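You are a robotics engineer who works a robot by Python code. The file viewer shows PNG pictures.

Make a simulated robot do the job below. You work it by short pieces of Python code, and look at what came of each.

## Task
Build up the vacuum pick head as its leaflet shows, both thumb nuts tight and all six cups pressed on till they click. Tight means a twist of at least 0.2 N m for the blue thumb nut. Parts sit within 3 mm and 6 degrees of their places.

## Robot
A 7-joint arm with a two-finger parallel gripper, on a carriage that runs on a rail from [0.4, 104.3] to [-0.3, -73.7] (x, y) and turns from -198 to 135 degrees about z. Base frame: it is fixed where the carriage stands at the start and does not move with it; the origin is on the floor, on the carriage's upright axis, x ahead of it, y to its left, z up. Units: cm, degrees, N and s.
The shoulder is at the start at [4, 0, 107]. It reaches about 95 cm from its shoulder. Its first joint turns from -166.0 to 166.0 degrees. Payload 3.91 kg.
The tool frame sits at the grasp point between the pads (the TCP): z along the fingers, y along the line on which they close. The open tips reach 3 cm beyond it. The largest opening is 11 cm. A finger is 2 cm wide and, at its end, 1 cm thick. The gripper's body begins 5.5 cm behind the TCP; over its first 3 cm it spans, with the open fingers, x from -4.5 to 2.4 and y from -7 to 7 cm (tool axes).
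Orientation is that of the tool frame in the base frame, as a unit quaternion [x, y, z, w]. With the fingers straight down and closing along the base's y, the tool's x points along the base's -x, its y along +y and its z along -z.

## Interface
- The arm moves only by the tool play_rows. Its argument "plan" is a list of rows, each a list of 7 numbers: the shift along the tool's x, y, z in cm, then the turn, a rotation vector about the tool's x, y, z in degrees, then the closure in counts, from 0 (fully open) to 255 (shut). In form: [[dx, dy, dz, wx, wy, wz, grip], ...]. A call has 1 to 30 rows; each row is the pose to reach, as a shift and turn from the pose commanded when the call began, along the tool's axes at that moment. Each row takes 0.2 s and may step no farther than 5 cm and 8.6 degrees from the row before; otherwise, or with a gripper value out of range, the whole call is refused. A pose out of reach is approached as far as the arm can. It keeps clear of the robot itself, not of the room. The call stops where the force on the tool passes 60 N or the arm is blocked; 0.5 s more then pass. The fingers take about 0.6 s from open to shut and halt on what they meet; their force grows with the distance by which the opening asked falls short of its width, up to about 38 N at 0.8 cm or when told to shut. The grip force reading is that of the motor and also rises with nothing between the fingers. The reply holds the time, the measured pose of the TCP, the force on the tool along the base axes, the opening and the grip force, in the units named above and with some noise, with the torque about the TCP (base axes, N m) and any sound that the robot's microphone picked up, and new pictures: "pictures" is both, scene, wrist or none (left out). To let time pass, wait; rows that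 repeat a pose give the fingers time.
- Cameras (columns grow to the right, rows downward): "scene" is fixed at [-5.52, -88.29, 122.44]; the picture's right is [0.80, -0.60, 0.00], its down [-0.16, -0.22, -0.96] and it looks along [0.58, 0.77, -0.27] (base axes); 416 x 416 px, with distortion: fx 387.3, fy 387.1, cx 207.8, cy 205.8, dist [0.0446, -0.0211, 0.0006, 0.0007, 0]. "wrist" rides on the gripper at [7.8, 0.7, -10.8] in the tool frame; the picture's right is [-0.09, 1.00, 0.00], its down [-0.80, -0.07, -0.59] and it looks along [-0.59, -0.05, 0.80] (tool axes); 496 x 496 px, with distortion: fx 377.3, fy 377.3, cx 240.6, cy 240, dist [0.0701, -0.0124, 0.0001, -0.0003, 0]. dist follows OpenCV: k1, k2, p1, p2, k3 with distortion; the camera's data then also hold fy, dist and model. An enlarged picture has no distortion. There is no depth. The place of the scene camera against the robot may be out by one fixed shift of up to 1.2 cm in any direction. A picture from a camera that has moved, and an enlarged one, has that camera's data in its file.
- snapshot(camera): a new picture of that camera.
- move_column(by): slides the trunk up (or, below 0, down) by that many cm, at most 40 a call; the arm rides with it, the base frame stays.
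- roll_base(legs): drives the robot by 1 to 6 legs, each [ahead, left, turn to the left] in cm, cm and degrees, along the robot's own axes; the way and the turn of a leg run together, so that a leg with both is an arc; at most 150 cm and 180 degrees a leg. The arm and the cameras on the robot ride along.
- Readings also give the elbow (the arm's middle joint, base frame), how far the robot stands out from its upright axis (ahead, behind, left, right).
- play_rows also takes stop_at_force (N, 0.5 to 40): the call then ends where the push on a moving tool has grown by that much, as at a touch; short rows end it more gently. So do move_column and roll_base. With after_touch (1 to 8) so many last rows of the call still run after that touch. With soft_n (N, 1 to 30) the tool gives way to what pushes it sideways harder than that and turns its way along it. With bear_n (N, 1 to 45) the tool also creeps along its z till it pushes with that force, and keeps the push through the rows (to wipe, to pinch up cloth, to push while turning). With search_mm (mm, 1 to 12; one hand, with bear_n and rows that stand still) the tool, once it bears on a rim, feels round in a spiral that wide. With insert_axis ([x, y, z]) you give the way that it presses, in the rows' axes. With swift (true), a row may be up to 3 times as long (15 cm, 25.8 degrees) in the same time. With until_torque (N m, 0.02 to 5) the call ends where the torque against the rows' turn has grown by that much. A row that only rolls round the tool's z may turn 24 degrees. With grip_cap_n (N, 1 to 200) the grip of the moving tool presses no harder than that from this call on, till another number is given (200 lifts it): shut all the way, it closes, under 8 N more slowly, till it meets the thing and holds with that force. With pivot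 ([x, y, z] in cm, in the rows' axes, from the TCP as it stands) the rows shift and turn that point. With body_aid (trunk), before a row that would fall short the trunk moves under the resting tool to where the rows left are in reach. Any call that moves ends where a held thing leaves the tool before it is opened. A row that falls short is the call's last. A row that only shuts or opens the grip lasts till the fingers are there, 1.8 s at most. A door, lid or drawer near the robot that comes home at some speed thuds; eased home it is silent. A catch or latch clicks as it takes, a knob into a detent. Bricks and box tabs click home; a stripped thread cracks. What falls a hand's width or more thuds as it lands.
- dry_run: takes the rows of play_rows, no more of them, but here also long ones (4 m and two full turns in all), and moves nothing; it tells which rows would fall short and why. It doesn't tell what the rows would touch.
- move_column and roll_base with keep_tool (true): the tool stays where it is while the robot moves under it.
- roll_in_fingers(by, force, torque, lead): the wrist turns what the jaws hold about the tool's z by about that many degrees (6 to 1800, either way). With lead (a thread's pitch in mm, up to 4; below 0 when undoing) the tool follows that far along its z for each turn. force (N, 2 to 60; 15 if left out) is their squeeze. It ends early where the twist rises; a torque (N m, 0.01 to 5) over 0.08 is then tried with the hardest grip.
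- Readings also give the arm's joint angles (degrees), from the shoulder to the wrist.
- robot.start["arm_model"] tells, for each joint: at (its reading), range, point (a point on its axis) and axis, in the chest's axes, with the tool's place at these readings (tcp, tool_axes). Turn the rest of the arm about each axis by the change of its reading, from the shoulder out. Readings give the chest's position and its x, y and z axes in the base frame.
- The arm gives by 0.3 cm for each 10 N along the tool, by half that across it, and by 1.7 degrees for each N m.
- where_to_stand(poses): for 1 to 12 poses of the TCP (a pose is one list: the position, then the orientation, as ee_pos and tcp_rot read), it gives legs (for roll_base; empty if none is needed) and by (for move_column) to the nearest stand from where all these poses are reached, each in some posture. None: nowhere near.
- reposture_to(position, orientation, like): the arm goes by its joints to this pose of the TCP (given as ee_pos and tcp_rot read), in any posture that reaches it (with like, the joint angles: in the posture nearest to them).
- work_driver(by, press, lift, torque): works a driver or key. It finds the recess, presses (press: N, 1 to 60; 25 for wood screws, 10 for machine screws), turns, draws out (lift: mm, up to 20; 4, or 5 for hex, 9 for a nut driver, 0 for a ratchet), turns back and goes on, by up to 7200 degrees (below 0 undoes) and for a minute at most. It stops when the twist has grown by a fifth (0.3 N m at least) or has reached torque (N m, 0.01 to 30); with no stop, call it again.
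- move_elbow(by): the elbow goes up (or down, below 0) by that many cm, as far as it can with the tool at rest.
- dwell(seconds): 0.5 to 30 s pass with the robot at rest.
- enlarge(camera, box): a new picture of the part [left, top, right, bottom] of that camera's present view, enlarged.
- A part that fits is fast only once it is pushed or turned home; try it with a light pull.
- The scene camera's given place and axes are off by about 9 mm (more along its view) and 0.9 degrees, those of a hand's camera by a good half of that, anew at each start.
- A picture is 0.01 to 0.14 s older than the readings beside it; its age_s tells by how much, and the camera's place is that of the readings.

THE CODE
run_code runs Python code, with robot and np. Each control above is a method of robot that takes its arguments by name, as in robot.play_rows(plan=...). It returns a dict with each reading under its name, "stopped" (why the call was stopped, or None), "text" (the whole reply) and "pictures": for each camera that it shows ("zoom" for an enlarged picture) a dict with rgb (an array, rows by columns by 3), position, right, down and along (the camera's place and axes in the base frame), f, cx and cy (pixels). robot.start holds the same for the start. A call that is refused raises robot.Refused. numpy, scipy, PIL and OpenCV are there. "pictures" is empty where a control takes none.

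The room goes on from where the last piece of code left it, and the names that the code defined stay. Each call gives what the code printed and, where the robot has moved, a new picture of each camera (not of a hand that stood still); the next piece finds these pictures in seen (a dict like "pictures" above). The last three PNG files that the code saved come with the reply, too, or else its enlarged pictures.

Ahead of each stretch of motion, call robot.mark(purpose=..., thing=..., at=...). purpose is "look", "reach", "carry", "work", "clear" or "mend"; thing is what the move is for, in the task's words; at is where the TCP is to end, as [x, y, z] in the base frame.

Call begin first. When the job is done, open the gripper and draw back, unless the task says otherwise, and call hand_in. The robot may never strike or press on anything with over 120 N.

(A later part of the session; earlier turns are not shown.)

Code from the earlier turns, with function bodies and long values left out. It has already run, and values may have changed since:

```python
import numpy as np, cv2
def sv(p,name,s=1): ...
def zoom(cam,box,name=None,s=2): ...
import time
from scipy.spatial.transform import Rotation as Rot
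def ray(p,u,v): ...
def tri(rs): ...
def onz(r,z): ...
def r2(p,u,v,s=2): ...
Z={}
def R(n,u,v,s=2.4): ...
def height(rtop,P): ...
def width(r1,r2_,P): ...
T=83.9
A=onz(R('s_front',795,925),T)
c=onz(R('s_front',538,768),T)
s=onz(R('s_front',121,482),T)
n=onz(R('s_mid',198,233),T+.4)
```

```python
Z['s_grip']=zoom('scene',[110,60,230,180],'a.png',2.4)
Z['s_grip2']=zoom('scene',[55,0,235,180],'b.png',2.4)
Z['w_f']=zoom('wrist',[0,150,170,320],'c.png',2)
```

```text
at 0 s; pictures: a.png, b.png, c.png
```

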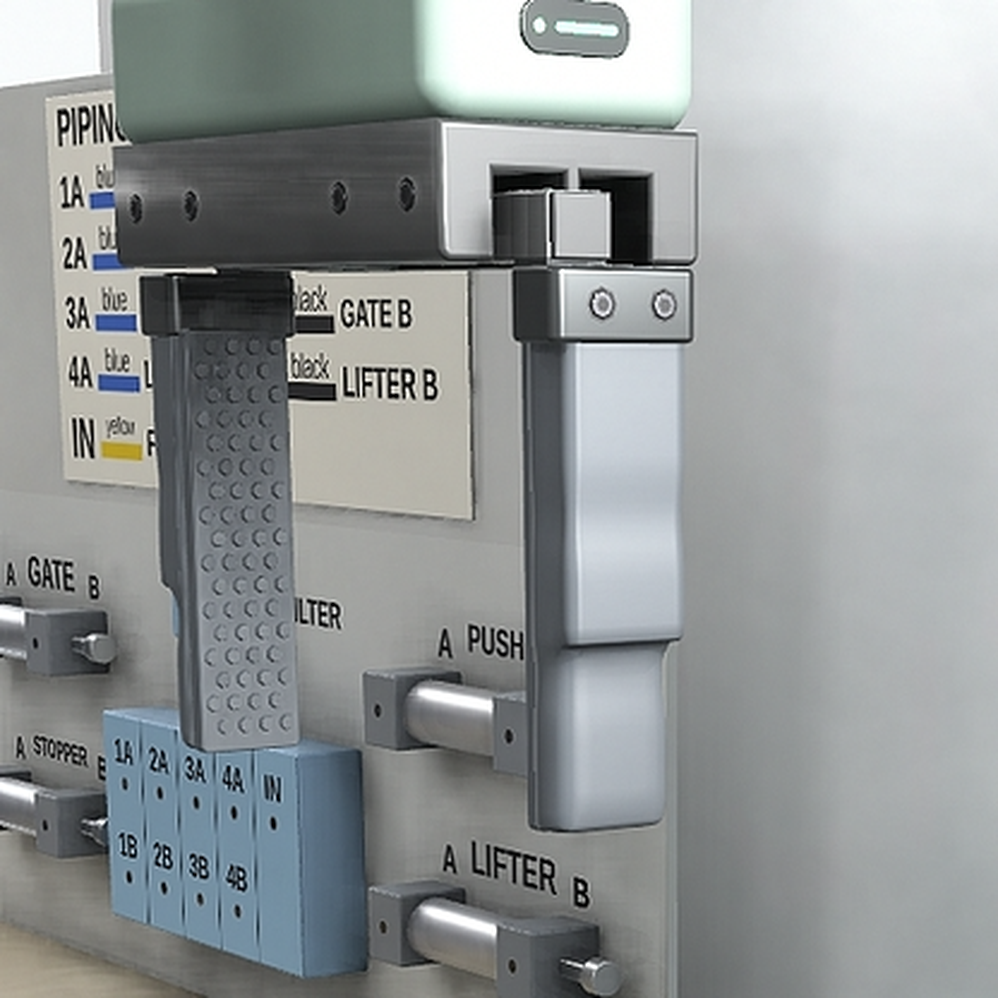

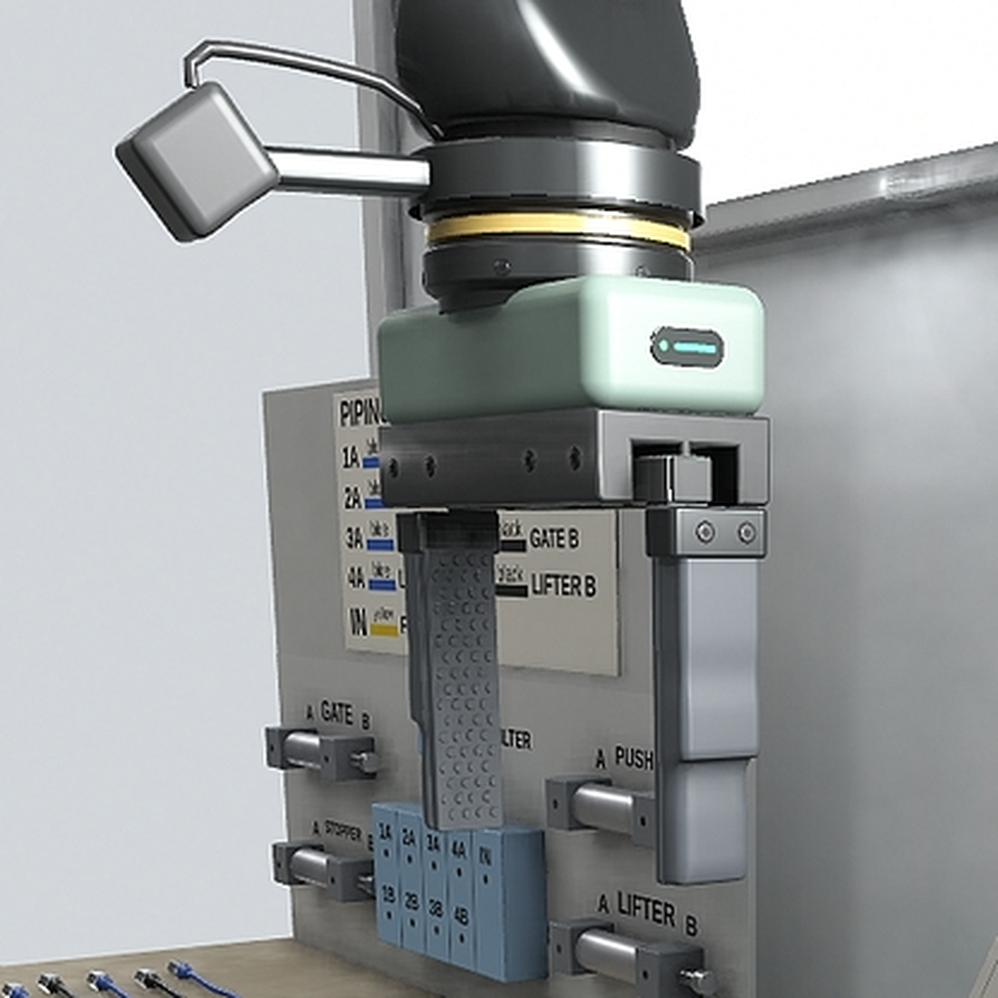

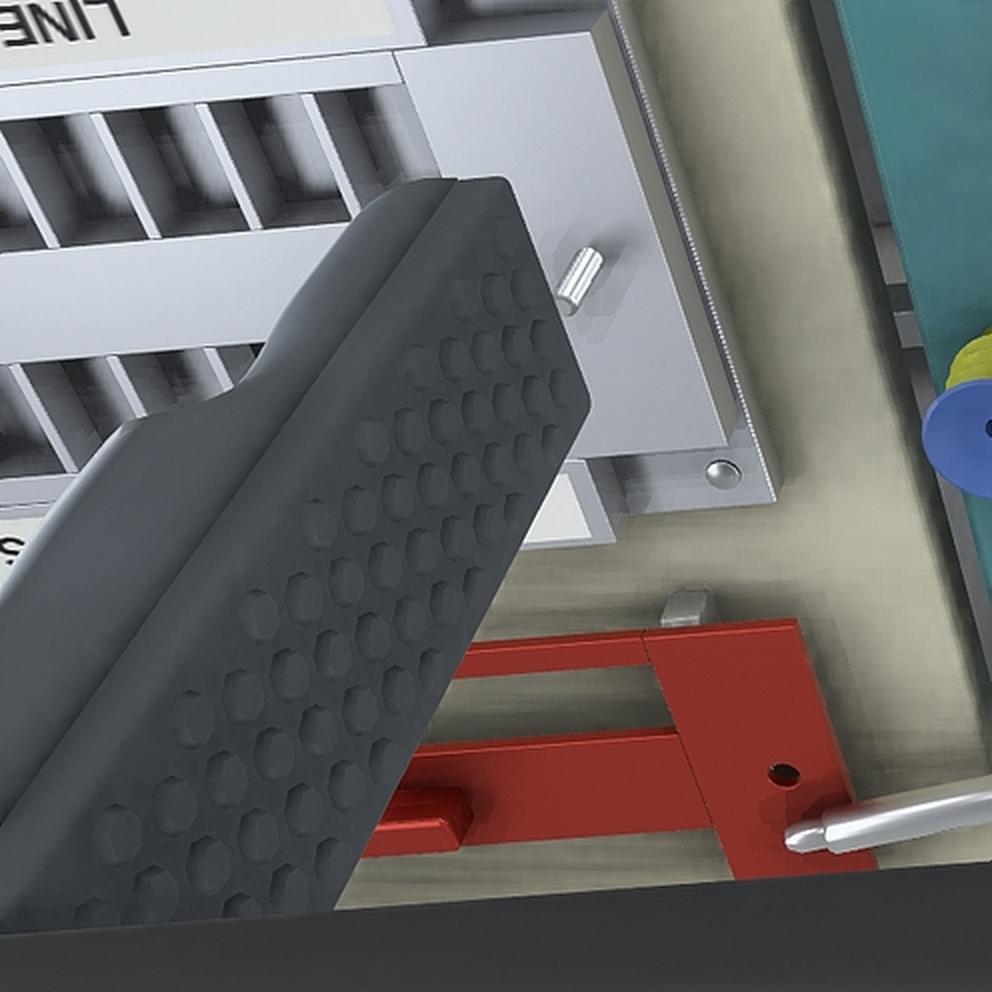

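```python
for i in range(5):
    r=robot.snapshot(camera='wrist')
    p=r['pictures']['wrist']
    print({k:v for k,v in r.items() if k not in('pictures',)} if i==0 else '', p['position'],np.round(p['right'],4).tolist(),np.round(p['along'],4).tolist())
r=robot.enlarge(camera='wrist',box=[200,200,240,240]); print(r['text'], r['pictures']['zoom']['f'], r['pictures']['zoom']['rgb'].shape)
print([m for m in dir(robot) if not m.startswith('_')])
r=robot.dry_run(plan=[[0,10,0,0,0,0,0]]); print(r)
```

```text
{'stopped': None, 'text': 'taken', 'taken': ''} [ 15.69 -37.28 129.04] [0.0885, 0.9961, 0.0007] [0.5924, -0.052, -0.804]
 [ 15.69 -37.28 129.04] [0.0885, 0.9961, 0.0007] [0.5924, -0.052, -0.804]
 [ 15.69 -37.28 129.04] [0.0885, 0.9961, 0.0007] [0.5924, -0.052, -0.804]
 [ 15.69 -37.28 129.04] [0.0885, 0.9961, 0.0007] [0.5924, -0.052, -0.804]
 [ 15.69 -37.28 129.04] [0.0885, 0.9961, 0.0007] [0.5924, -0.052, -0.804]
12.41 times; it has an f, cx and cy of its own 4682.7 (496, 496, 3)
['Refused', 'start']
{'stopped': None, 'text': 'every row is in reach', 'every row is in reach': '', 'pictures': {}}
at 0 s; pictures: scene, wrist, 029_zoom.png
```

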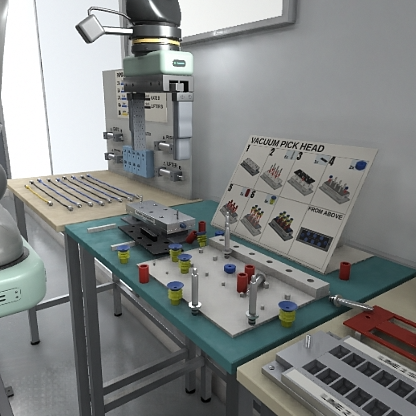

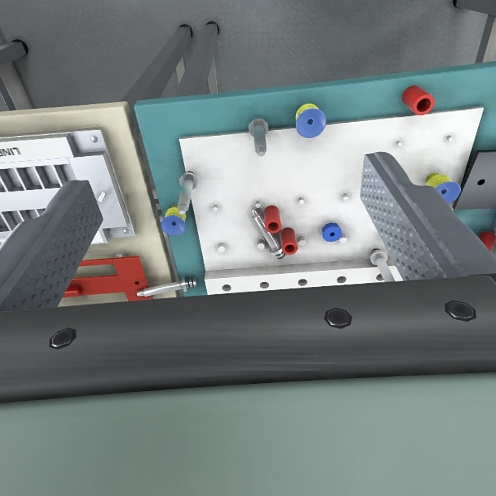

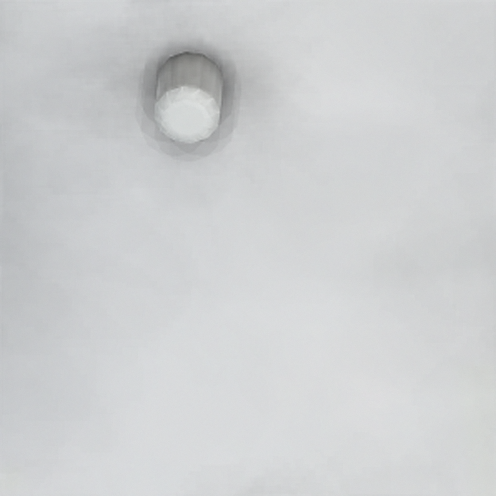

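```python
import pickle
def camR(p):
    M=np.array([p['right'],p['down'],p['along']],float).T
    U,_,Vt=np.linalg.svd(M); return U@Vt
class View: pass
VIEWS={}
def grab(cam,name,box=None,k=5):
    N=496 if cam=='wrist' else 416
    f0=377.3 if cam=='wrist' else 387.3; c0=(240.6,240.) if cam=='wrist' else (207.8,205.8)
    if box is None: box=[0,0,496,305] if cam=='wrist' else [60,170,400,350]
    box=[int(round(b)) for b in box]
    box=[max(box[0],0),max(box[1],0),min(box[2],N),min(box[3],N)]
    t=int(N/k)
    def st(a,b):
        if b-a<=t: return [int(min(max((a+b-t)//2,0),N-t))]
        n=int(np.ceil((b-a-t)/(t*0.88)))+1
        return [int(round(x)) for x in np.linspace(a,b-t,n)]
    F=f0*k; Wd=int((box[2]-box[0])*k); H=int((box[3]-box[1])*k)
    cx=(c0[0]-box[0])*k; cy=(c0[1]-box[1])*k
    acc=np.zeros((H,Wd,3),np.float32); ws=np.zeros((H,Wd),np.float32)
    ramp=np.minimum(np.arange(N)+1,N-np.arange(N)).astype(np.float32); w0=np.minimum(np.outer(ramp,ramp)/400.,1)
    for y in st(box[1],box[3]):
        for x in st(box[0],box[2]):
            z=robot.enlarge(camera=cam,box=[x,y,x+t,y+t])['pictures']['zoom']
            s=F/z['f']; M=np.array([[s,0,cx-s*z['cx']],[0,s,cy-s*z['cy']]])
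            w=cv2.warpAffine(w0,M,(Wd,H),flags=cv2.INTER_LINEAR)
            im=cv2.warpAffine(z['rgb'].astype(np.float32),M,(Wd,H),flags=cv2.INTER_CUBIC,borderMode=cv2.BORDER_REPLICATE)
            acc+=im*w[...,None]; ws+=w
    v=View(); v.cam=cam; v.name=name; v.img=np.clip(acc/np.maximum(ws,1e-6)[...,None],0,255).astype(np.uint8)
    v.f=F; v.cx=cx; v.cy=cy; v.p=np.array(z['position'],float); v.R=camR(z)
    VIEWS[name]=v; return v
t=time.time()
w0=grab('wrist','w0'); print(time.time()-t)
s0=grab('scene','s0',k=6); print(time.time()-t)
sv(w0.img,'a.png',0.6); sv(s0.img,'b.png',0.75)
```

```text
42.0491988658905
60.422431230545044
at 0 s; pictures: a.png, b.png
```

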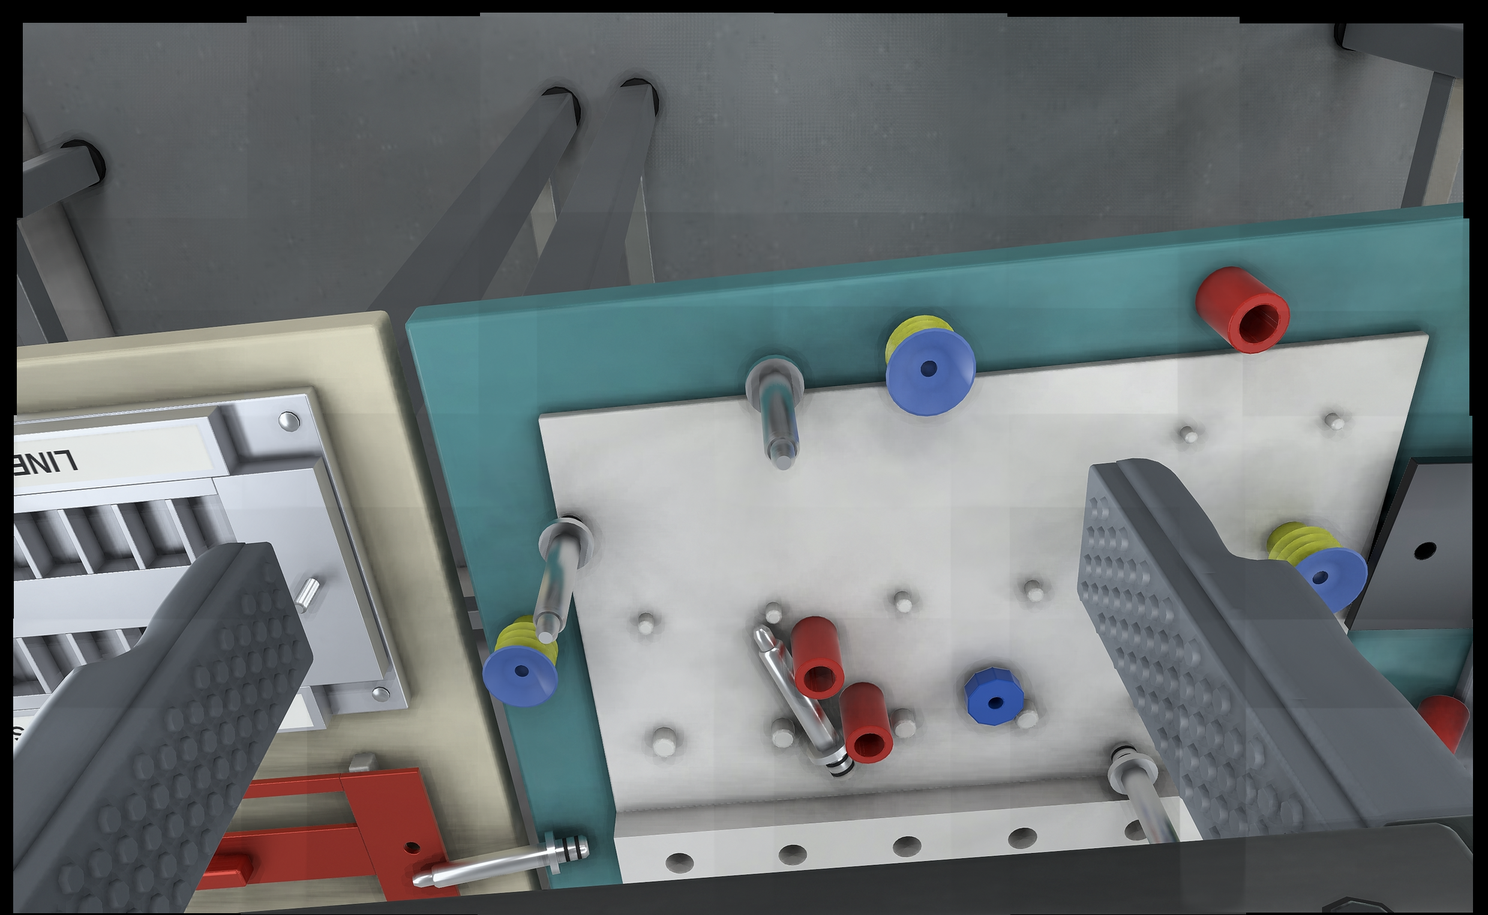

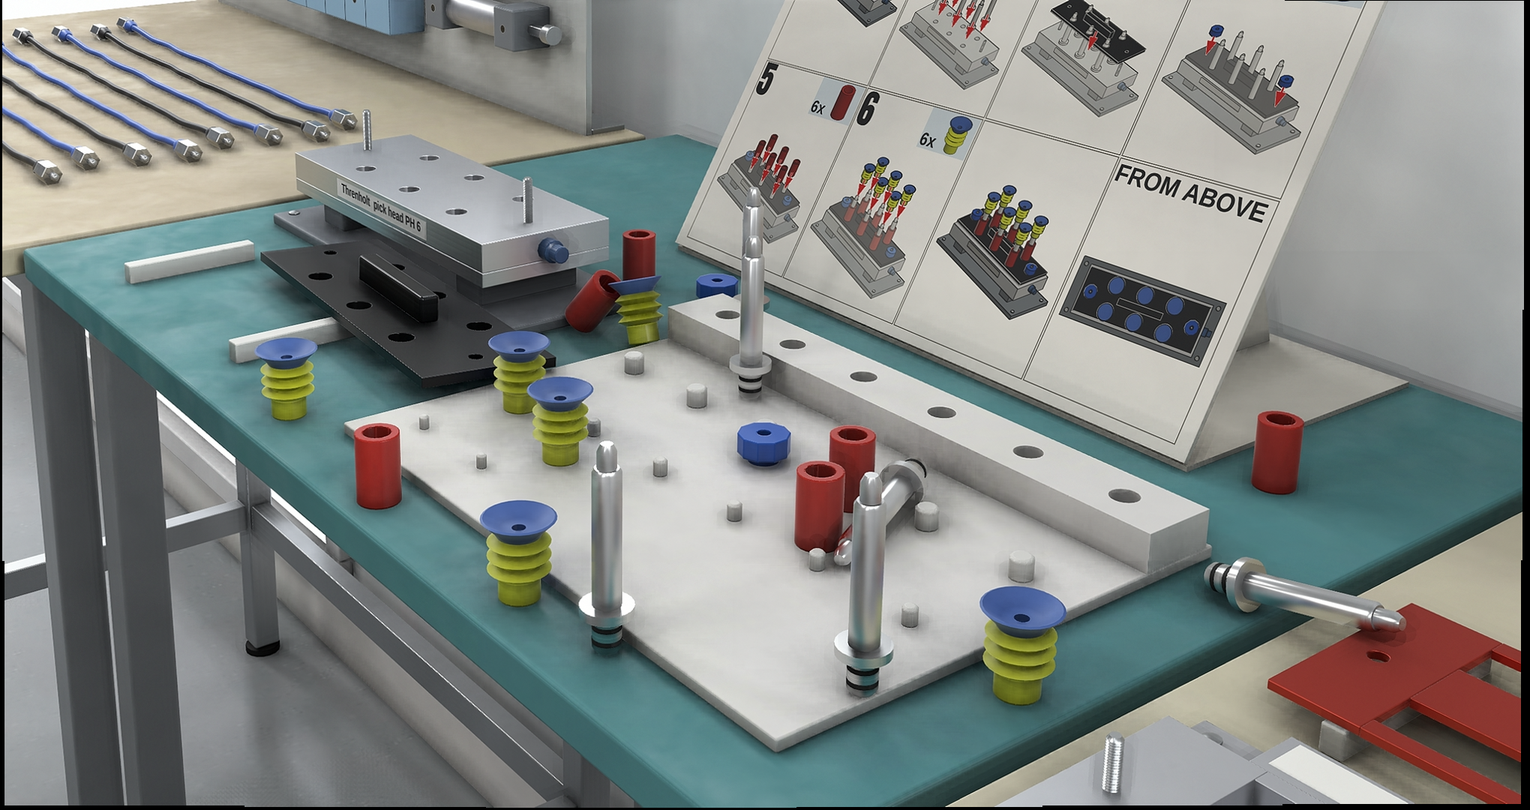

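```python
from scipy.spatial.transform import Slerp
DOWN=Rot.from_matrix(np.diag([-1.,1,-1]))
def ori(yaw=0,tilt=0):
    # yaw about base z; tilt about tool y
    return Rot.from_euler('z',yaw,degrees=True)*DOWN*Rot.from_euler('y',tilt,degrees=True)
RTC=DOWN.as_matrix().T@w0.R      # reported camera axes in the tool frame
PTC=np.array([7.8,0.7,-10.8])
def tool_of(p,Rc):
    Rt=Rc@RTC.T; return p-Rt@PTC,Rot.from_matrix(Rt)
LOG=[]
class St: pass
st=St(); st.p,st.R=tool_of(w0.p,w0.R); st.g=0
def G(op): return float(np.clip(255*(1-op/11.),0,255))
def meas():
    p=robot.snapshot(camera='wrist')['pictures']['wrist']
    return tool_of(np.array(p['position']),camR(p))
def torow(p,Rw,g,p0=None,R0=None):
    p0=st.p if p0 is None else p0; R0=st.R if R0 is None else R0
    return list(map(float,np.r_[R0.inv().apply(p-p0),(R0.inv()*Rw).as_rotvec(degrees=True),g]))
def path(wps,v=20,w=36,blend=4,gs=None,p0=None,R0=None,g0=None):
    # wps: (pos,Rot,grip or None); rounded corners, eased ends
    P=[st.p if p0 is None else p0]+[np.array(a[0],float) for a in wps]; Rs=[st.R if R0 is None else R0]
    Gs=[st.g if g0 is None else g0]
    for a in wps:
        Rs.append(Rs[-1] if len(a)<2 or a[1] is None else a[1]); Gs.append(Gs[-1] if len(a)<3 or a[2] is None else a[2])
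    n=len(wps); L=[max(np.linalg.norm(P[i+1]-P[i])/v,np.degrees((Rs[i].inv()*Rs[i+1]).magnitude())/w,1e-4) for i in range(n)]
    C=np.r_[0,np.cumsum(L)]
    def lin(s):
        i=int(np.clip(np.searchsorted(C,s,side='right')-1,0,n-1)); a=(s-C[i])/L[i]
        return P[i]+a*(P[i+1]-P[i]),Rs[i]*Rot.from_rotvec(a*(Rs[i].inv()*Rs[i+1]).as_rotvec()),Gs[i]+a*(Gs[i+1]-Gs[i])
    def at(s):
        for i in range(1,n):
            b=min(blend/v,L[i-1]/2,L[i]/2)
            if abs(s-C[i])<b:
                u=(s-C[i]+b)/(2*b); pa,Ra,_=lin(C[i]-b); pb,Rb,_=lin(C[i]+b)
                ra=(Rs[i].inv()*Ra).as_rotvec(); rb=(Rs[i].inv()*Rb).as_rotvec()
                return (1-u)**2*pa+2*u*(1-u)*P[i]+u*u*pb,Rs[i]*Rot.from_rotvec((1-u)**2*ra+u*u*rb),lin(s)[2]
        return lin(s)
    Tt=C[-1]; ta=min(0.5,max(Tt,0.2)); N=max(int(np.ceil((Tt+ta)/0.2)),2); TT=N*0.2; ta=min(ta,TT/2); vv=Tt/(TT-ta)
    out=[]
    for k in range(1,N+1):
        t=k*0.2
        s=vv*t*t/(2*ta) if t<ta else (Tt-vv*(TT-t)**2/(2*ta) if t>TT-ta else vv*(t-ta/2))
        out.append(at(min(s,Tt)))
    return out
def play(poses,show=True,**kw):
    for i in range(0,len(poses),30):
        ch=poses[i:i+30]
        r=robot.play_rows(plan=[torow(*c) for c in ch],**kw)
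        st.p,st.R,st.g=ch[-1]; st.r=r
        mp,mR=meas(); st.mp,st.mR=mp,mR
        LOG.append((st.p.copy(),st.R,mp,mR,np.array(r['ee_pos']),np.array(r['tcp_rot']),r['joint angles']))
        if r['stopped'] or kw.get('bear_n') or kw.get('soft_n'):
            st.p,st.R=mp,mR
        if r['stopped']: break
    if show: rep(r)
    return r
def rep(r):
    extra=[l for l in r['text'].split('\n') if not l.startswith(('time_s','ee_pos','tcp_rot','wrist_force','ft_torque','opening','finger_force','joint angles','elbow','trunk travel','robot x','stands out','chest '))]
    print('t',r['time_s'],'cmd',st.p,'meas',st.mp,'ee',r['ee_pos'],'drot',(st.mR*st.R.inv()).as_rotvec(degrees=True),'F',r['wrist_force'],'M',r['ft_torque'],'open',r['opening'],r['finger_force'],'q',r['joint angles'],'stop:',r['stopped'],extra)
def go(wps,v=20,w=36,blend=4,**kw): return play(path(wps,v,w,blend),**kw)
def dry(wps):
    return robot.dry_run(plan=[torow(np.array(a[0],float),a[1],0) for a in wps])['text']
robot.mark(purpose='reach',thing='stem',at=[30.8,-36.4,92.0])
r=go([([30.8,-36.4,100.0],ori(0),G(4.0))])
w1=grab('wrist','w1'); sv(w1.img,'a.png',0.6)
```

```text
t 2.1 cmd [ 30.8 -36.4 100. ] meas [ 30.73 -36.19  99.97] ee [30.56, -36.18, 99.68] drot [0.17 0.11 0.05] F [-0.3, -0.2, 0.3] M [-0.02, -0.03, -0.02] open 3.99 0.1 q [20.6, 23.4, -40.0, 113.6, 19.4, 49.9, -71.0] stop: None ["joints allow a turn about the tool's z of: [280.0, -120.0]"]
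at 2 s; pictures: scene, wrist, a.png
```

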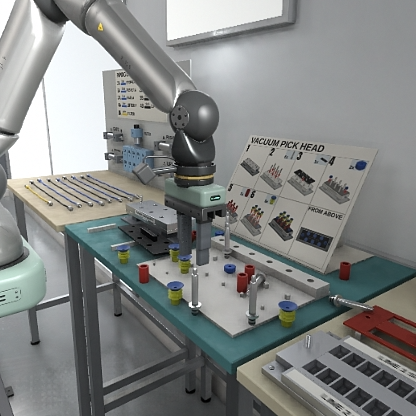

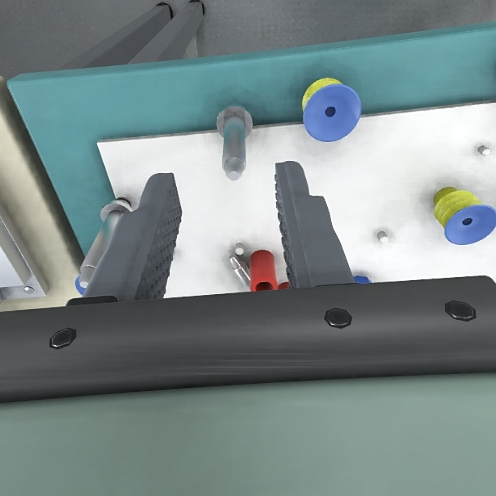

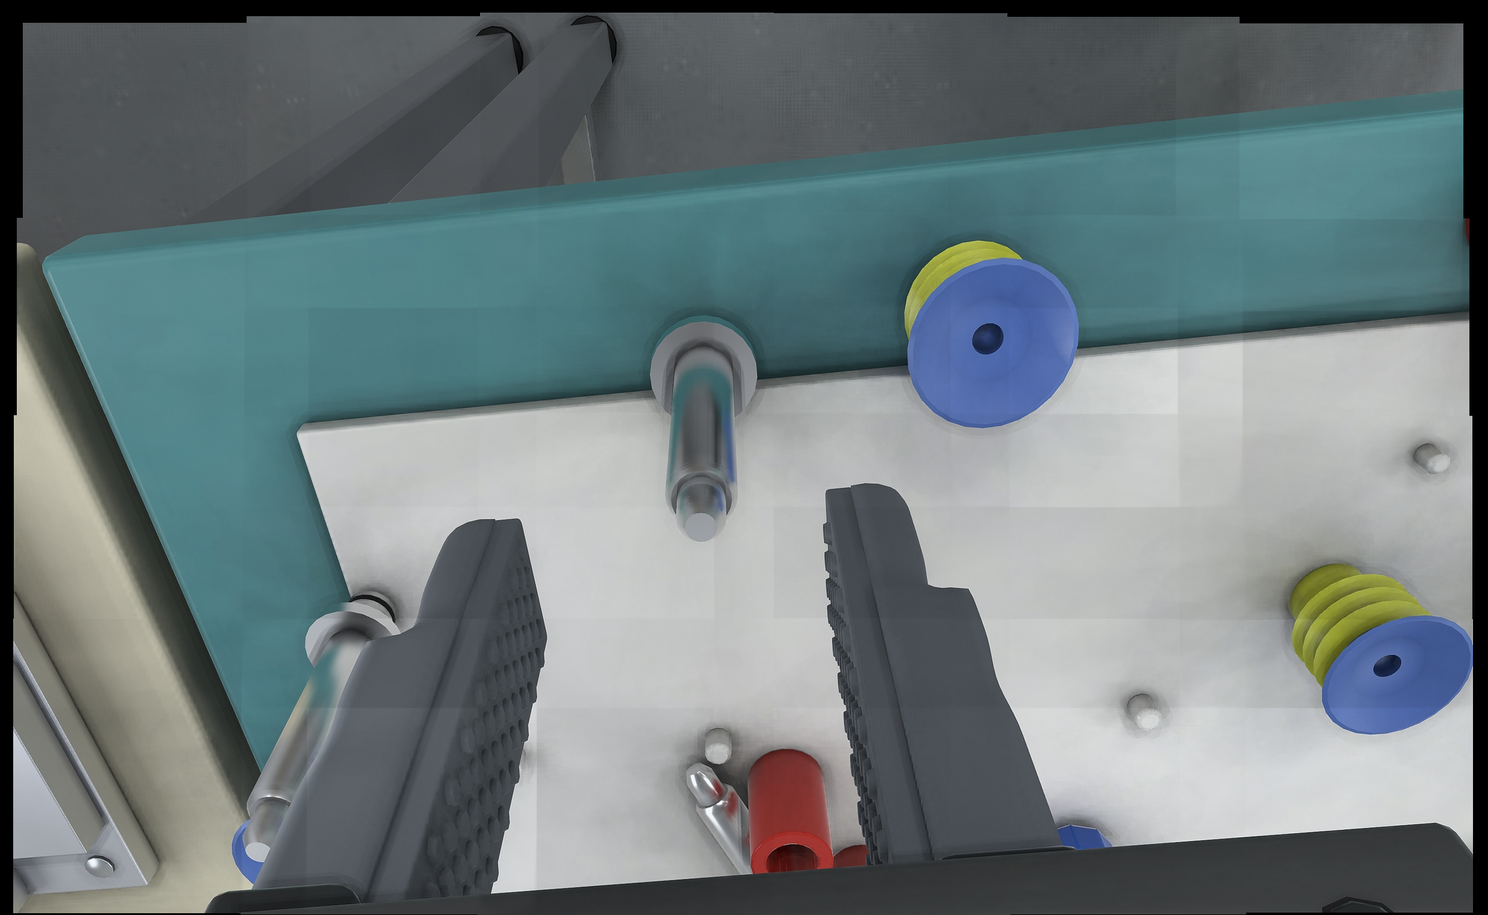

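```python
from scipy.optimize import least_squares
from scipy.ndimage import map_coordinates, gaussian_filter
CAL={'wrist':np.zeros(6),'scene':np.zeros(6)}
def pose(v,cal=None):
    c=(cal or CAL)[v.cam]
    return v.p+v.R@c[:3], v.R@Rot.from_rotvec(np.radians(c[3:])).as_matrix()
def proj(v,P,cal=None):
    p,Rc=pose(v,cal); q=(np.asarray(P,float)-p)@Rc
    return np.stack([v.cx+v.f*q[...,0]/q[...,2],v.cy+v.f*q[...,1]/q[...,2]],-1)
def vray(v,uv,cal=None):
    p,Rc=pose(v,cal); d=Rc@np.array([(uv[0]-v.cx)/v.f,(uv[1]-v.cy)/v.f,1]); return p,d/np.linalg.norm(d)
def circ(C,r,n=(0,0,1),th=None):
    n=np.array(n,float); n/=np.linalg.norm(n); a=np.cross([0,1,0],n) if abs(n[1])<0.9 else np.cross([0,0,1],n); a/=np.linalg.norm(a); b=np.cross(n,a)
    th=np.linspace(0,2*np.pi,90,endpoint=False) if th is None else th
    return np.asarray(C,float)+r*(np.outer(np.cos(th),a)+np.outer(np.sin(th),b))
def sm(v):
    if not hasattr(v,'sm'): v.sm=cv2.GaussianBlur(v.img.astype(np.float32),(0,0),0.8)
    return v.sm
def edges(v,pts,nrm,search):
    s=np.arange(-search,search+.01,0.5); xy=pts[:,None,:]+s[None,:,None]*nrm[:,None,:]
    I=cv2.remap(sm(v),xy[...,0].astype(np.float32),xy[...,1].astype(np.float32),cv2.INTER_LINEAR)
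    g=np.linalg.norm(I[:,2:]-I[:,:-2],axis=2); s=s[1:-1]
    return s,g
def peak(s,g):
    k=np.clip(g.argmax(1),1,g.shape[1]-2); i=np.arange(len(g)); a,b,c=g[i,k-1],g[i,k],g[i,k+1]
    return s[k]+0.5*np.clip(0.5*(a-c)/np.minimum(a-2*b+c,-1e-6),-1,1),b
CROPS=[]
def fitc(v,C,r,n=(0,0,1),search=8,arc=None,fixs=False,label='',keep=True):
    # fits shift and scale of a projected circle; arc: image-angle range (deg, 0=right, 90=down)
    c0=proj(v,C); E=proj(v,circ(C,r,n))-c0
    tg=np.roll(E,-1,0)-np.roll(E,1,0); N=np.c_[tg[:,1],-tg[:,0]]; N/=np.linalg.norm(N,axis=1)[:,None]; N*=np.sign((N*(E-E.mean(0))).sum(1))[:,None]
    if arc is not None:
        ang=np.degrees(np.arctan2(N[:,1],N[:,0])); m=np.zeros(len(E),bool)
        for a0,a1 in (arc if isinstance(arc,list) else [arc]): m|=((ang-a0)%360)<=(a1-a0)
        E,N=E[m],N[m]
    J=np.c_[N,(N*E).sum(1)]
    S=search+6; s,g=edges(v,c0+E,N,S+4); gs=np.sqrt(g)
    best=None; Rm=np.linalg.norm(E,axis=1).max()
    dd=np.arange(-search,search+.1,1.0); DX,DY=np.meshgrid(dd,dd)
    for ds in ([0] if fixs else np.linspace(-3,3,7)/Rm):
        off=DX.ravel()[:,None]*N[:,0]+DY.ravel()[:,None]*N[:,1]+ds*J[:,2]
        idx=np.clip(np.round((off-s[0])/0.5).astype(int),0,len(s)-1); sc=gs[np.arange(len(E))[None,:],idx].mean(1); k=sc.argmax()
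        if best is None or sc[k]>best[0]: best=(sc[k],np.array([DX.ravel()[k],DY.ravel()[k],ds]))
    x=best[1]
    for sr in (3,2.5,2.5):
        pts=c0+x[:2]+E*(1+x[2]); d,b=peak(*edges(v,pts,N,sr)); w=np.minimum(b/np.median(b),1.3); dx=np.zeros(3)
        for it in range(6):
            res=d-J@dx; ww=w/(1+(res/0.7)**2); Jm=J[:,:2] if fixs else J
            dx[:Jm.shape[1]]=np.linalg.lstsq(Jm*np.sqrt(ww)[:,None],d*np.sqrt(ww),rcond=None)[0]
        x=x+dx
    uv=c0+x[:2]; pts=uv+E*(1+x[2])
    if keep: CROPS.append(crop(v,uv,Rm*1.5+8,[pts,uv[None]],label or v.name))
    return uv,r*(1+x[2]),float(np.median(abs(res)))
def crop(v,uv,h,ptsl=(),label='',size=250):
    s=size/(2*h); M=np.array([[s,0,size/2-s*uv[0]],[0,s,size/2-s*uv[1]]])
    im=cv2.warpAffine(v.img,M,(size,size),flags=cv2.INTER_CUBIC if s>1 else cv2.INTER_AREA).copy()
    cols=[(255,0,255),(0,255,0),(255,128,0),(0,255,255)]
    for j,pts in enumerate(ptsl):
        for q in np.asarray(pts).reshape(-1,2):
            q=q*s+M[:,2]
            if np.all(np.abs(q)<1e4): cv2.circle(im,(int(round(q[0]*8)),int(round(q[1]*8))),7,cols[j%4],-1,cv2.LINE_AA,3)
    cv2.putText(im,label,(3,14),0,0.5,(255,255,0),1,cv2.LINE_AA); return im
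def sheet(name,cols=6,ims=None):
    L=list(CROPS if ims is None else ims)
    if ims is None: CROPS.clear()
    cols=min(cols,len(L))
    while len(L)%cols: L.append(np.zeros_like(L[0]))
    sv(np.vstack([np.hstack(L[i:i+cols]) for i in range(0,len(L),cols)]),name)
OBS=[]; PTS={}
def obs(name,v,uv,z,r,sc=1.,**kw):
    C=onz(vray(v,np.array(uv)/sc),z); u,rr,e=fitc(v,C,r,label=name+' '+v.name,**kw)
    OBS[:]=[o for o in OBS if not(o[0]==name and o[1] is v)]; OBS.append((name,v,u,1.0)); PTS.setdefault(name,C)
    print(name,v.name,u,round(rr,3),round(e,2)); return u
# rack holes
for i,(a,b) in enumerate([((679,862),(1124,495)),((792,854),(1028,451)),((906,846),(941,412)),((1022,838),(863,376))]):
    obs('rack%d'%i,w0,a,86.3,0.64,.6); obs('rack%d'%i,s0,b,86.3,0.64,.75)
obs('cup1',w0,(931,371),87.7,1.6,.6); obs('cup1',w1,(993,343),87.7,1.6,.6); obs('cup1',s0,(518,517),87.7,1.6,.75)
obs('cup2',w1,(1397,674),88.1,1.6,.6); obs('cup2',s0,(560,388),88.1,1.6,.75)
obs('cup3',w0,(1325,581),88.1,1.6,.6,arc=(-110,90)); obs('cup3',s0,(519,343),88.1,1.6,.75)
obs('cup4',w0,(520,675),87.7,1.6,.6); obs('cup4',s0,(1022,606),87.7,1.6,.75)
obs('sl1',w0,(1259,321),87.5,0.66,.6); obs('sl1',s0,(376,431),87.5,0.66,.75)
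obs('sl2',w0,(820,678),87.9,0.66,.6); obs('sl2',s0,(820,470),87.9,0.66,.75);obs('sl2',w1,(792,861),87.9,0.66,.6,arc=(170,370))
obs('sl3',w0,(869,743),87.9,0.66,.6); obs('sl3',s0,(853,434),87.9,0.66,.75)
obs('nut1',w0,(995,702),85.9,0.32,.6); obs('nut1',s0,(764,432),85.9,0.32,.75)
obs('Atip',w0,(783,462),93.1,0.23,.6,search=3); obs('Atip',w1,(700,526),93.1,0.23,.6,search=3); obs('Atip',s0,(606,444),93.1,0.23,.75,search=3)
obs('Btip',w0,(545,636),93.5,0.23,.6,search=3); obs('Btip',w1,(256,852),93.5,0.23,.6,search=3); obs('Btip',s0,(871,475),93.5,0.23,.75,search=3)
obs('Afl',w0,(775,386),86,1.1,.6,arc=[(100,200),(-20,70)]); obs('Afl',w1,(703,372),86,1.1,.6,arc=[(130,260),(-80,50)])
sheet('a.png')
```

```text
rack0 w0 [1132.41 1438.5 ] 0.73 0.07
rack0 s0 [1498.99  660.7 ] 0.708 0.13
rack1 w0 [1320.91 1424.73] 0.728 0.09
rack1 s0 [1370.61  602.13] 0.712 0.1
rack2 w0 [1511.42 1410.9 ] 0.729 0.08
rack2 s0 [1255.22  549.4 ] 0.709 0.11
rack3 w0 [1703.86 1396.9 ] 0.729 0.07
rack3 s0 [1151.14  501.86] 0.71 0.15
cup1 w0 [1550.91  621.32] 1.655 0.1
cup1 w1 [1654.73  578.83] 1.619 0.26
cup1 s0 [691.03 689.92] 1.638 0.19
cup2 w1 [2330.64 1131.77] 1.648 0.59
cup2 s0 [746.39 519.  ] 1.645 0.22
cup3 w0 [2208.68  971.59] 1.654 0.14
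cup3 s0 [690.92 455.63] 1.604 0.18
cup4 w0 [ 866.7  1127.84] 1.658 0.13
cup4 s0 [1363.22  809.51] 1.63 0.31
sl1 w0 [2097.86  539.73] 0.687 0.11
sl1 s0 [502.02 575.63] 0.682 0.14
sl2 w0 [1365.56 1131.72] 0.691 0.08
sl2 s0 [1093.83  627.24] 0.682 0.12
sl2 w1 [1319.91 1439.19] 0.728 0.1
sl3 w0 [1448.41 1241.79] 0.689 0.12
sl3 s0 [1136.68  578.71] 0.679 0.15
nut1 w0 [1659.13 1171.47] 0.344 0.09
nut1 s0 [1018.3   576.35] 0.339 0.08
Atip w0 [1305.74  771.37] 0.261 0.07
Atip w1 [1167.86  878.81] 0.275 0.1
Atip s0 [808.65 591.11] 0.258 0.11
Btip w0 [ 908.94 1062.77] 0.262 0.09
Btip w1 [ 431.72 1420.04] 0.279 0.11
Btip s0 [1161.57  632.76] 0.26 0.15
Afl w0 [1290.92  645.25] 1.143 0.26
Afl w1 [1172.27  625.68] 1.184 0.19
at 2 s; pictures: a.png
```

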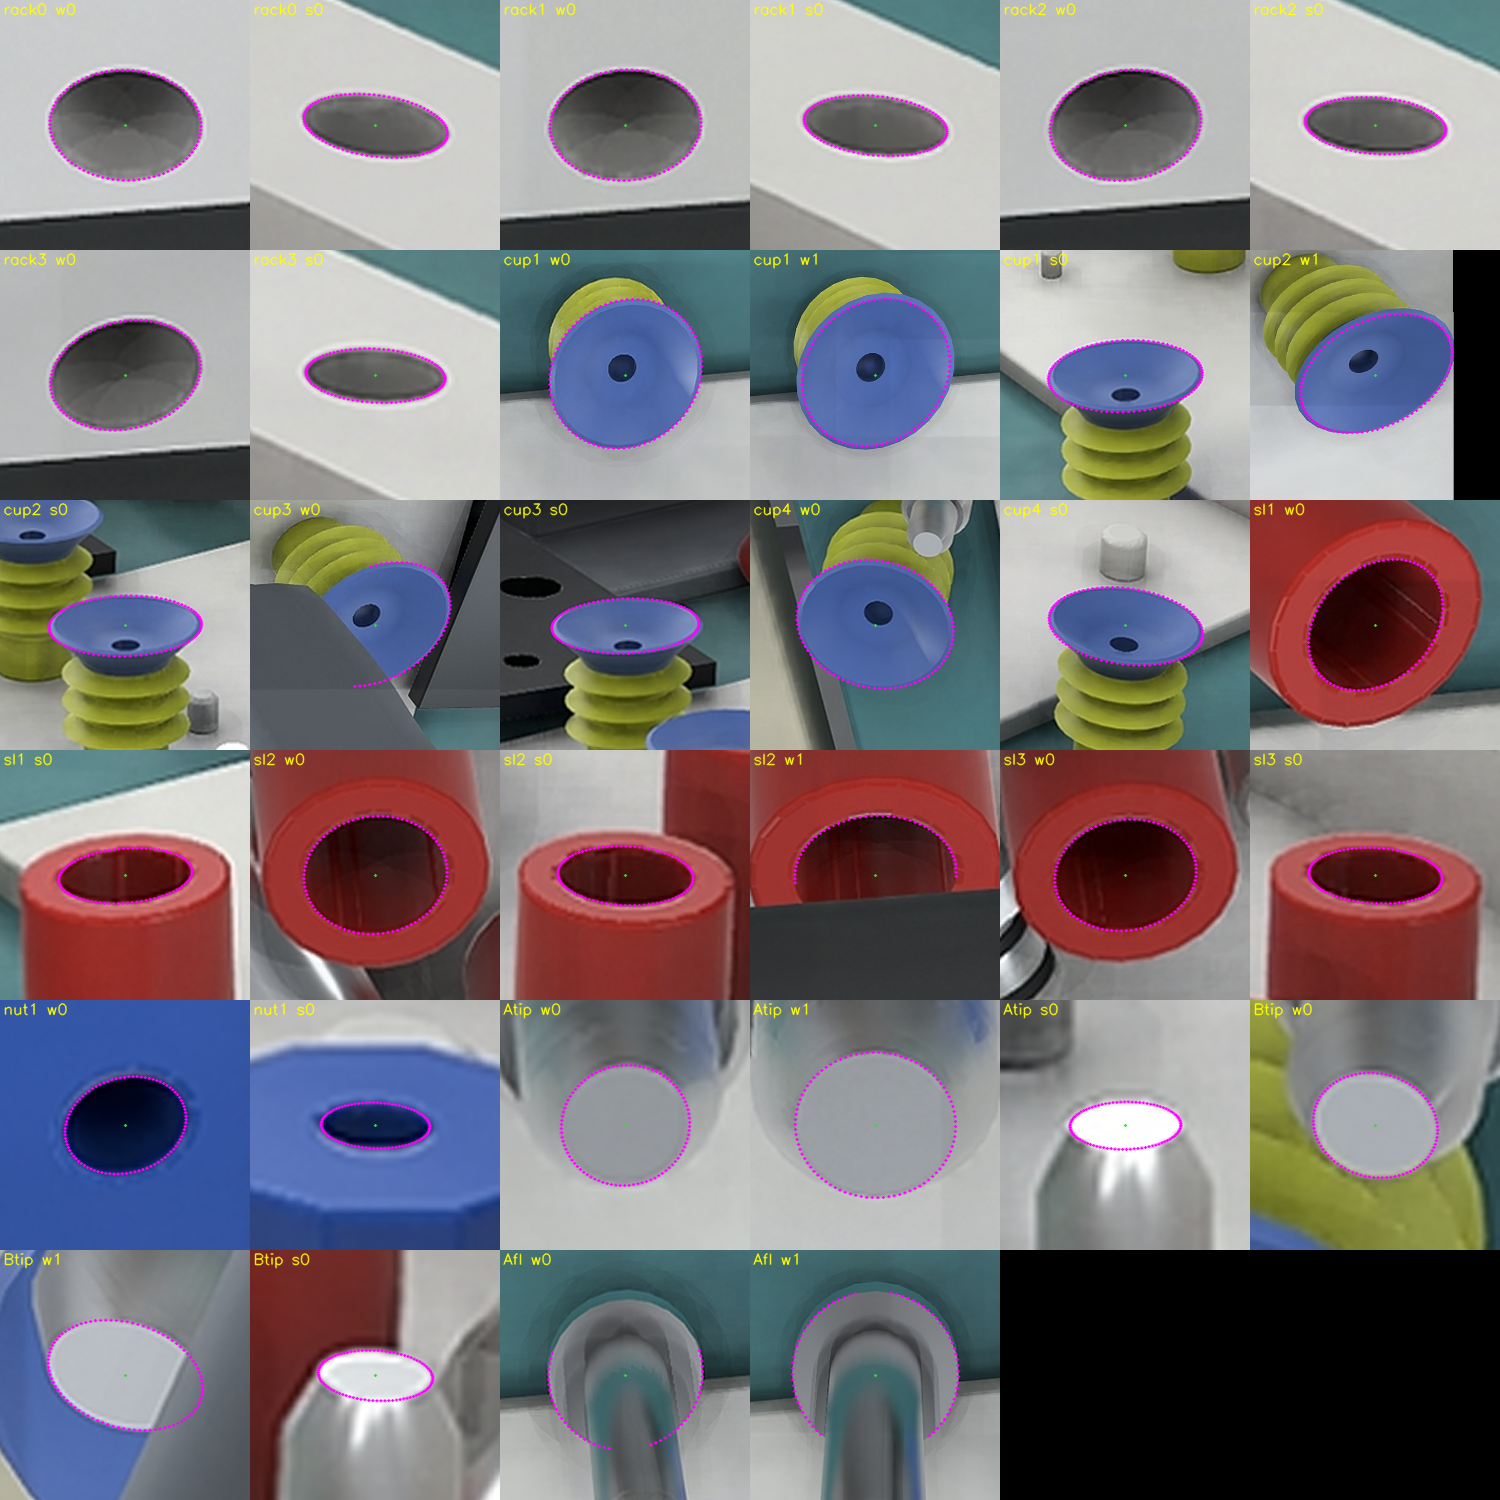

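```python
obs('cup1',w1,(993,343),87.7,1.70,.6); obs('cup2',w1,(1397,674),88.1,1.71,.6,arc=(20,320))
s1=grab('scene','s1',box=[160,195,240,275],k=6)
def gridcrop(v,uv,h,size=500,step=20,ptsl=()):
    im=crop(v,np.array(uv,float),h,ptsl,'',size); s=size/(2*h)
    for x in range(int((uv[0]-h)//step+1)*step,int(uv[0]+h),step):
        X=int(round((x-uv[0])*s+size/2)); cv2.line(im,(X,0),(X,8),(255,255,0),1); cv2.putText(im,str(x),(X-14,20),0,0.35,(255,255,0),1,cv2.LINE_AA)
    for y in range(int((uv[1]-h)//step+1)*step,int(uv[1]+h),step):
        Y=int(round((y-uv[1])*s+size/2)); cv2.line(im,(0,Y),(8,Y),(255,255,0),1); cv2.putText(im,str(y),(10,Y+4),0,0.35,(255,255,0),1,cv2.LINE_AA)
    return im
def fing(v,tp,tR,op):
    L=[]
    for sy in (-1,1):
        c=[np.array([x,sy*op/2,z]) for x,z in [(1,-3),(1,3),(-1,3),(-1,-3)]]
        for a,b in zip(c[:-1],c[1:]): L+= [a+(b-a)*t for t in np.linspace(0,1,25)]
        L+=[np.array([1,sy*(op/2+t),3]) for t in np.linspace(0,1,10)]
    return proj(v,tp+tR.apply(np.array(L)))
T0=tool_of(w0.p,w0.R); T1=tool_of(w1.p,w1.R)
sheet('a.png',3,[gridcrop(w0,(470,1000),150,step=50,ptsl=[fing(w0,*T0,11)]),gridcrop(w0,(1850,875),150,step=50,ptsl=[fing(w0,*T0,11)]),gridcrop(s1,(240,280),200,step=50,ptsl=[fing(s1,*T1,4)]),gridcrop(w1,(870,970),150,step=50,ptsl=[fing(w1,*T1,4)]),gridcrop(w1,(1420,920),150,step=50,ptsl=[fing(w1,*T1,4)])])
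sheet('b.png')
```

```text
cup1 w1 [1653.81  577.27] 1.724 0.23
cup2 w1 [2327.79 1128.12] 1.737 0.14
at 2 s; pictures: a.png, b.png
```

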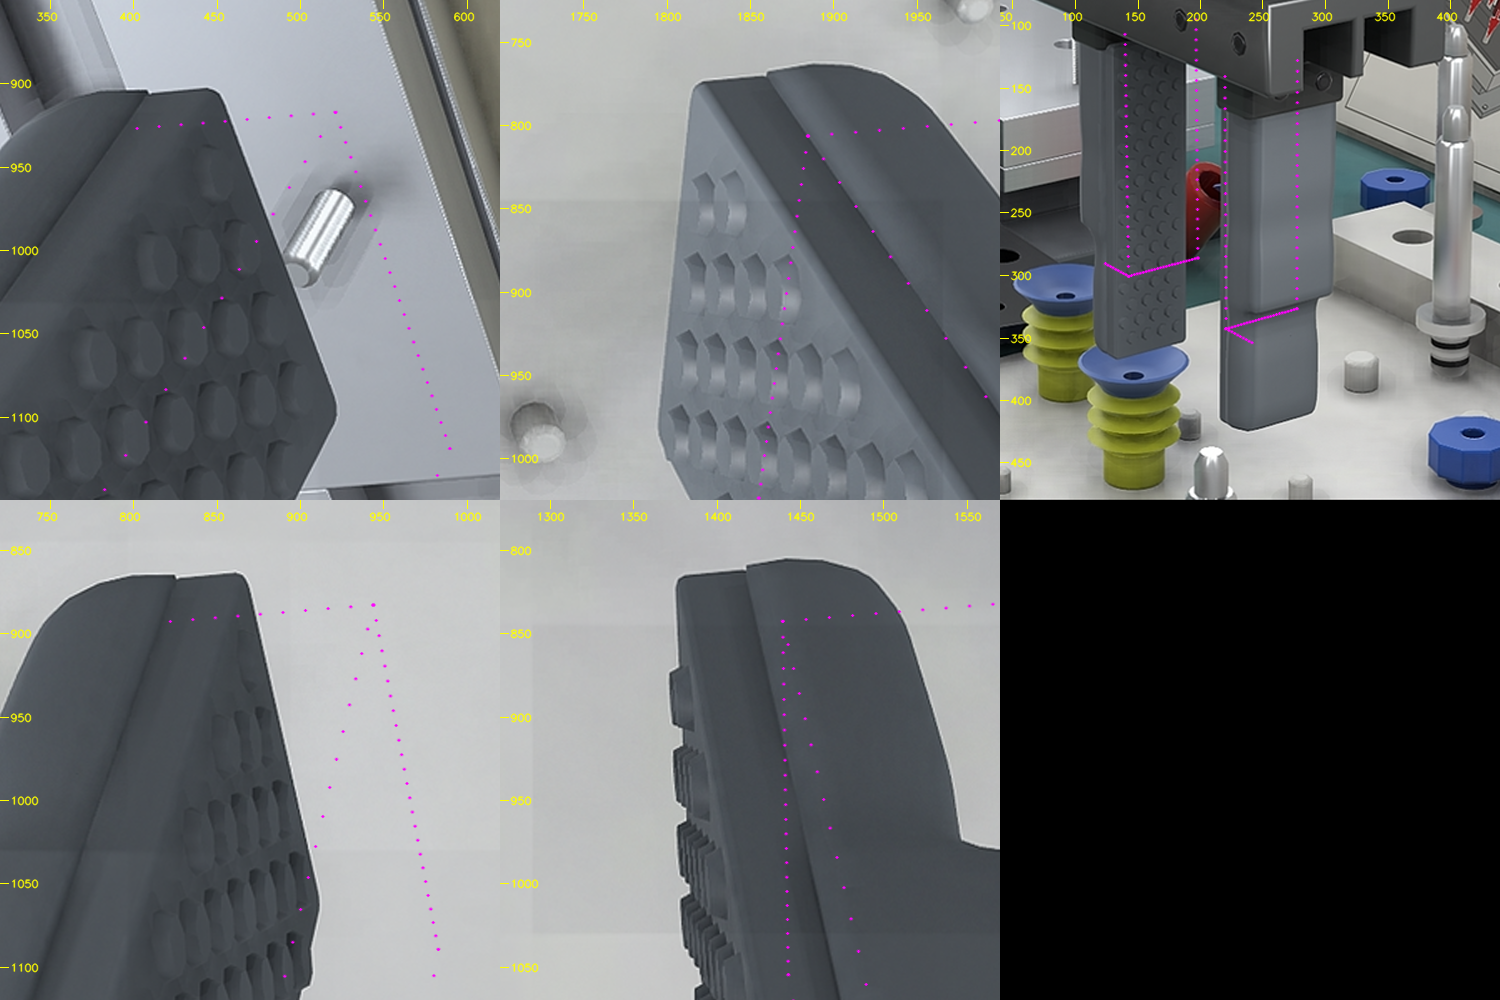

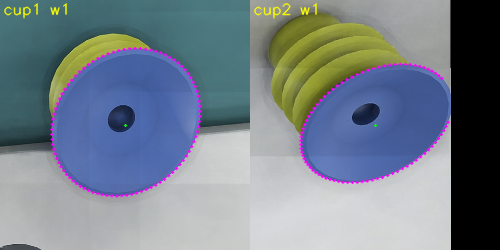

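```python
FOBS=[(w0,T0,11.0,(1,-1),(451.4,902.2)),(w0,T0,11.0,(-1,-1),(522.8,1096)),(w0,T0,11.0,(1,1),(1815.8,774.2)),(w0,T0,11.0,(-1,1),(1794.2,987.8)),
(w1,T1,4.0,(1,-1),(867.6,863.2)),(w1,T1,4.0,(-1,-1),(912.6,1063)),(w1,T1,4.0,(1,1),(1375.6,815)),
(s1,T1,4.0,(1,1),(132.8,367.2)),(s1,T1,4.0,(-1,1),(188.8,352.8)),(s1,T1,4.0,(1,-1),(216.8,416.8))]
LEVEL=[['rack0','rack1','rack2','rack3'],['cup1','cup4'],['cup2','cup3'],['sl2','sl3']]
VERT=[('Atip','Afl')]
FP=np.array([1.0,3.0,0.05])
def BA(verbose=True):
    global FP
    names=sorted({o[0] for o in OBS if sum(q[0]==o[0] for q in OBS)>1}); ix={n:i for i,n in enumerate(names)}
    O=[o for o in OBS if o[0] in ix]
    def f(x):
        cal={'wrist':x[:6],'scene':x[6:12]}; fp=x[12:15]; P=x[15:].reshape(-1,3); r=[]
        for n,v,u,w in O: r+=list((proj(v,P[ix[n]],cal)-u)*w/0.6)
        for v,(tp,tR),op,(sx,sy),u in FOBS: r+=list((proj(v,tp+tR.apply([sx*fp[0],sy*(op/2+fp[2]),fp[1]]),cal)-u)/2.0)
        for L in LEVEL:
            L=[n for n in L if n in ix]
            r+=[(P[ix[n],2]-P[ix[L[0]],2])/0.02 for n in L[1:]]
        for a,b in VERT:
            if a in ix and b in ix: r+=list((P[ix[a],:2]-P[ix[b],:2])/0.03)
        r+=list(x[:3]/0.6)+list(x[3:6]/0.6)+list(x[6:9]/1.3)+list(x[9:12]/0.9)+list((fp-[1,3,0.05])/[0.05,0.05,0.05])
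        return np.array(r)
    x0=np.r_[CAL['wrist'],CAL['scene'],FP,np.array([PTS[n] for n in names]).ravel()]
    s=least_squares(f,x0,loss='soft_l1',f_scale=2.0); x=s.x
    CAL['wrist']=x[:6]; CAL['scene']=x[6:12]; FP=x[12:15]
    sd=np.sqrt(np.diag(np.linalg.inv(s.jac.T@s.jac)))
    print('wrist',x[:6],sd[:6]); print('scene',x[6:12],sd[6:12]); print('finger',FP,'cost',s.cost)
    for n in names:
        PTS[n]=x[15:].reshape(-1,3)[ix[n]]
        if verbose: print(n,PTS[n],' '.join('%s%s'%(v.name,np.round(proj(v,PTS[n])-u,1)) for m,v,u,w in O if m==n))
    if verbose: print([np.round(proj(v,tp+tR.apply([sx*FP[0],sy*(op/2+FP[2]),FP[1]]))-u,1).tolist() for v,(tp,tR),op,(sx,sy),u in FOBS])
BA()
```

```text
wrist [ 0.48  0.18 -0.09 -0.2   0.19  0.6 ] [0.01 0.03 0.06 0.02 0.03 0.08]
scene [-0.03 -1.04  2.7   0.58  0.02 -0.61] [0.13 0.16 0.11 0.12 0.11 0.07]
finger [0.97 3.   0.06] cost 8.530077707774236
Afl [ 31.11 -35.91  88.33] w0[-0.   0.1] w1[-0.1 -0.1]
Atip [ 31.11 -35.94  95.06] w0[-0.2 -0.2] w1[ 0.2 -0. ] s0[ 0.3 -0.2]
Btip [ 36.56 -44.67  95.63] w0[0.1 0. ] w1[-0. -0.] s0[ 0. -0.]
cup1 [ 30.56 -30.41  89.86] w0[ 0.1 -0.3] s0[-0.1  0.2] w1[-0.   0.2]
cup2 [ 38.63 -21.25  90.44] s0[-0.4 -0.2] w1[-0.1  0.1]
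cup3 [ 40.33 -14.88  90.45] w0[ 0.2 -0.2] s0[0.5 0.2]
cup4 [ 41.93 -47.45  89.85] w0[-0.1  0.1] s0[-0.2 -0. ]
nut1 [ 46.52 -27.04  88.29] w0[ 0.  -0.1] s0[ 0.1 -0. ]
rack0 [ 54.41 -42.19  88.76] w0[-0.1  0.1] s0[-0.1  0. ]
rack1 [ 54.42 -36.62  88.76] w0[-0.  0.] s0[-0.  0.]
rack2 [ 54.45 -31.04  88.76] w0[ 0.1 -0.1] s0[0.1 0. ]
rack3 [ 54.47 -25.46  88.76] w0[ 0.  -0.1] s0[ 0.1 -0. ]
sl1 [ 30.03 -19.05  89.67] w0[-0.1  0.2] s0[-0.4  0.1]
sl2 [ 43.05 -34.92  90.27] w0[0.4 0.3] s0[ 0.  -0.1] w1[-0.3 -0.3]
sl3 [ 46.76 -32.92  90.27] w0[ 0. -0.] s0[ 0. -0.]
[[-1.9, -1.2], [-0.3, 0.9], [0.5, 1.2], [-0.3, -0.9], [1.3, -0.7], [0.8, 0.1], [0.2, 0.9], [0.4, 1.1], [0.7, 0.6], [-0.2, 0.1]]
at 2 s; pictures: none, as the robot has not moved
```

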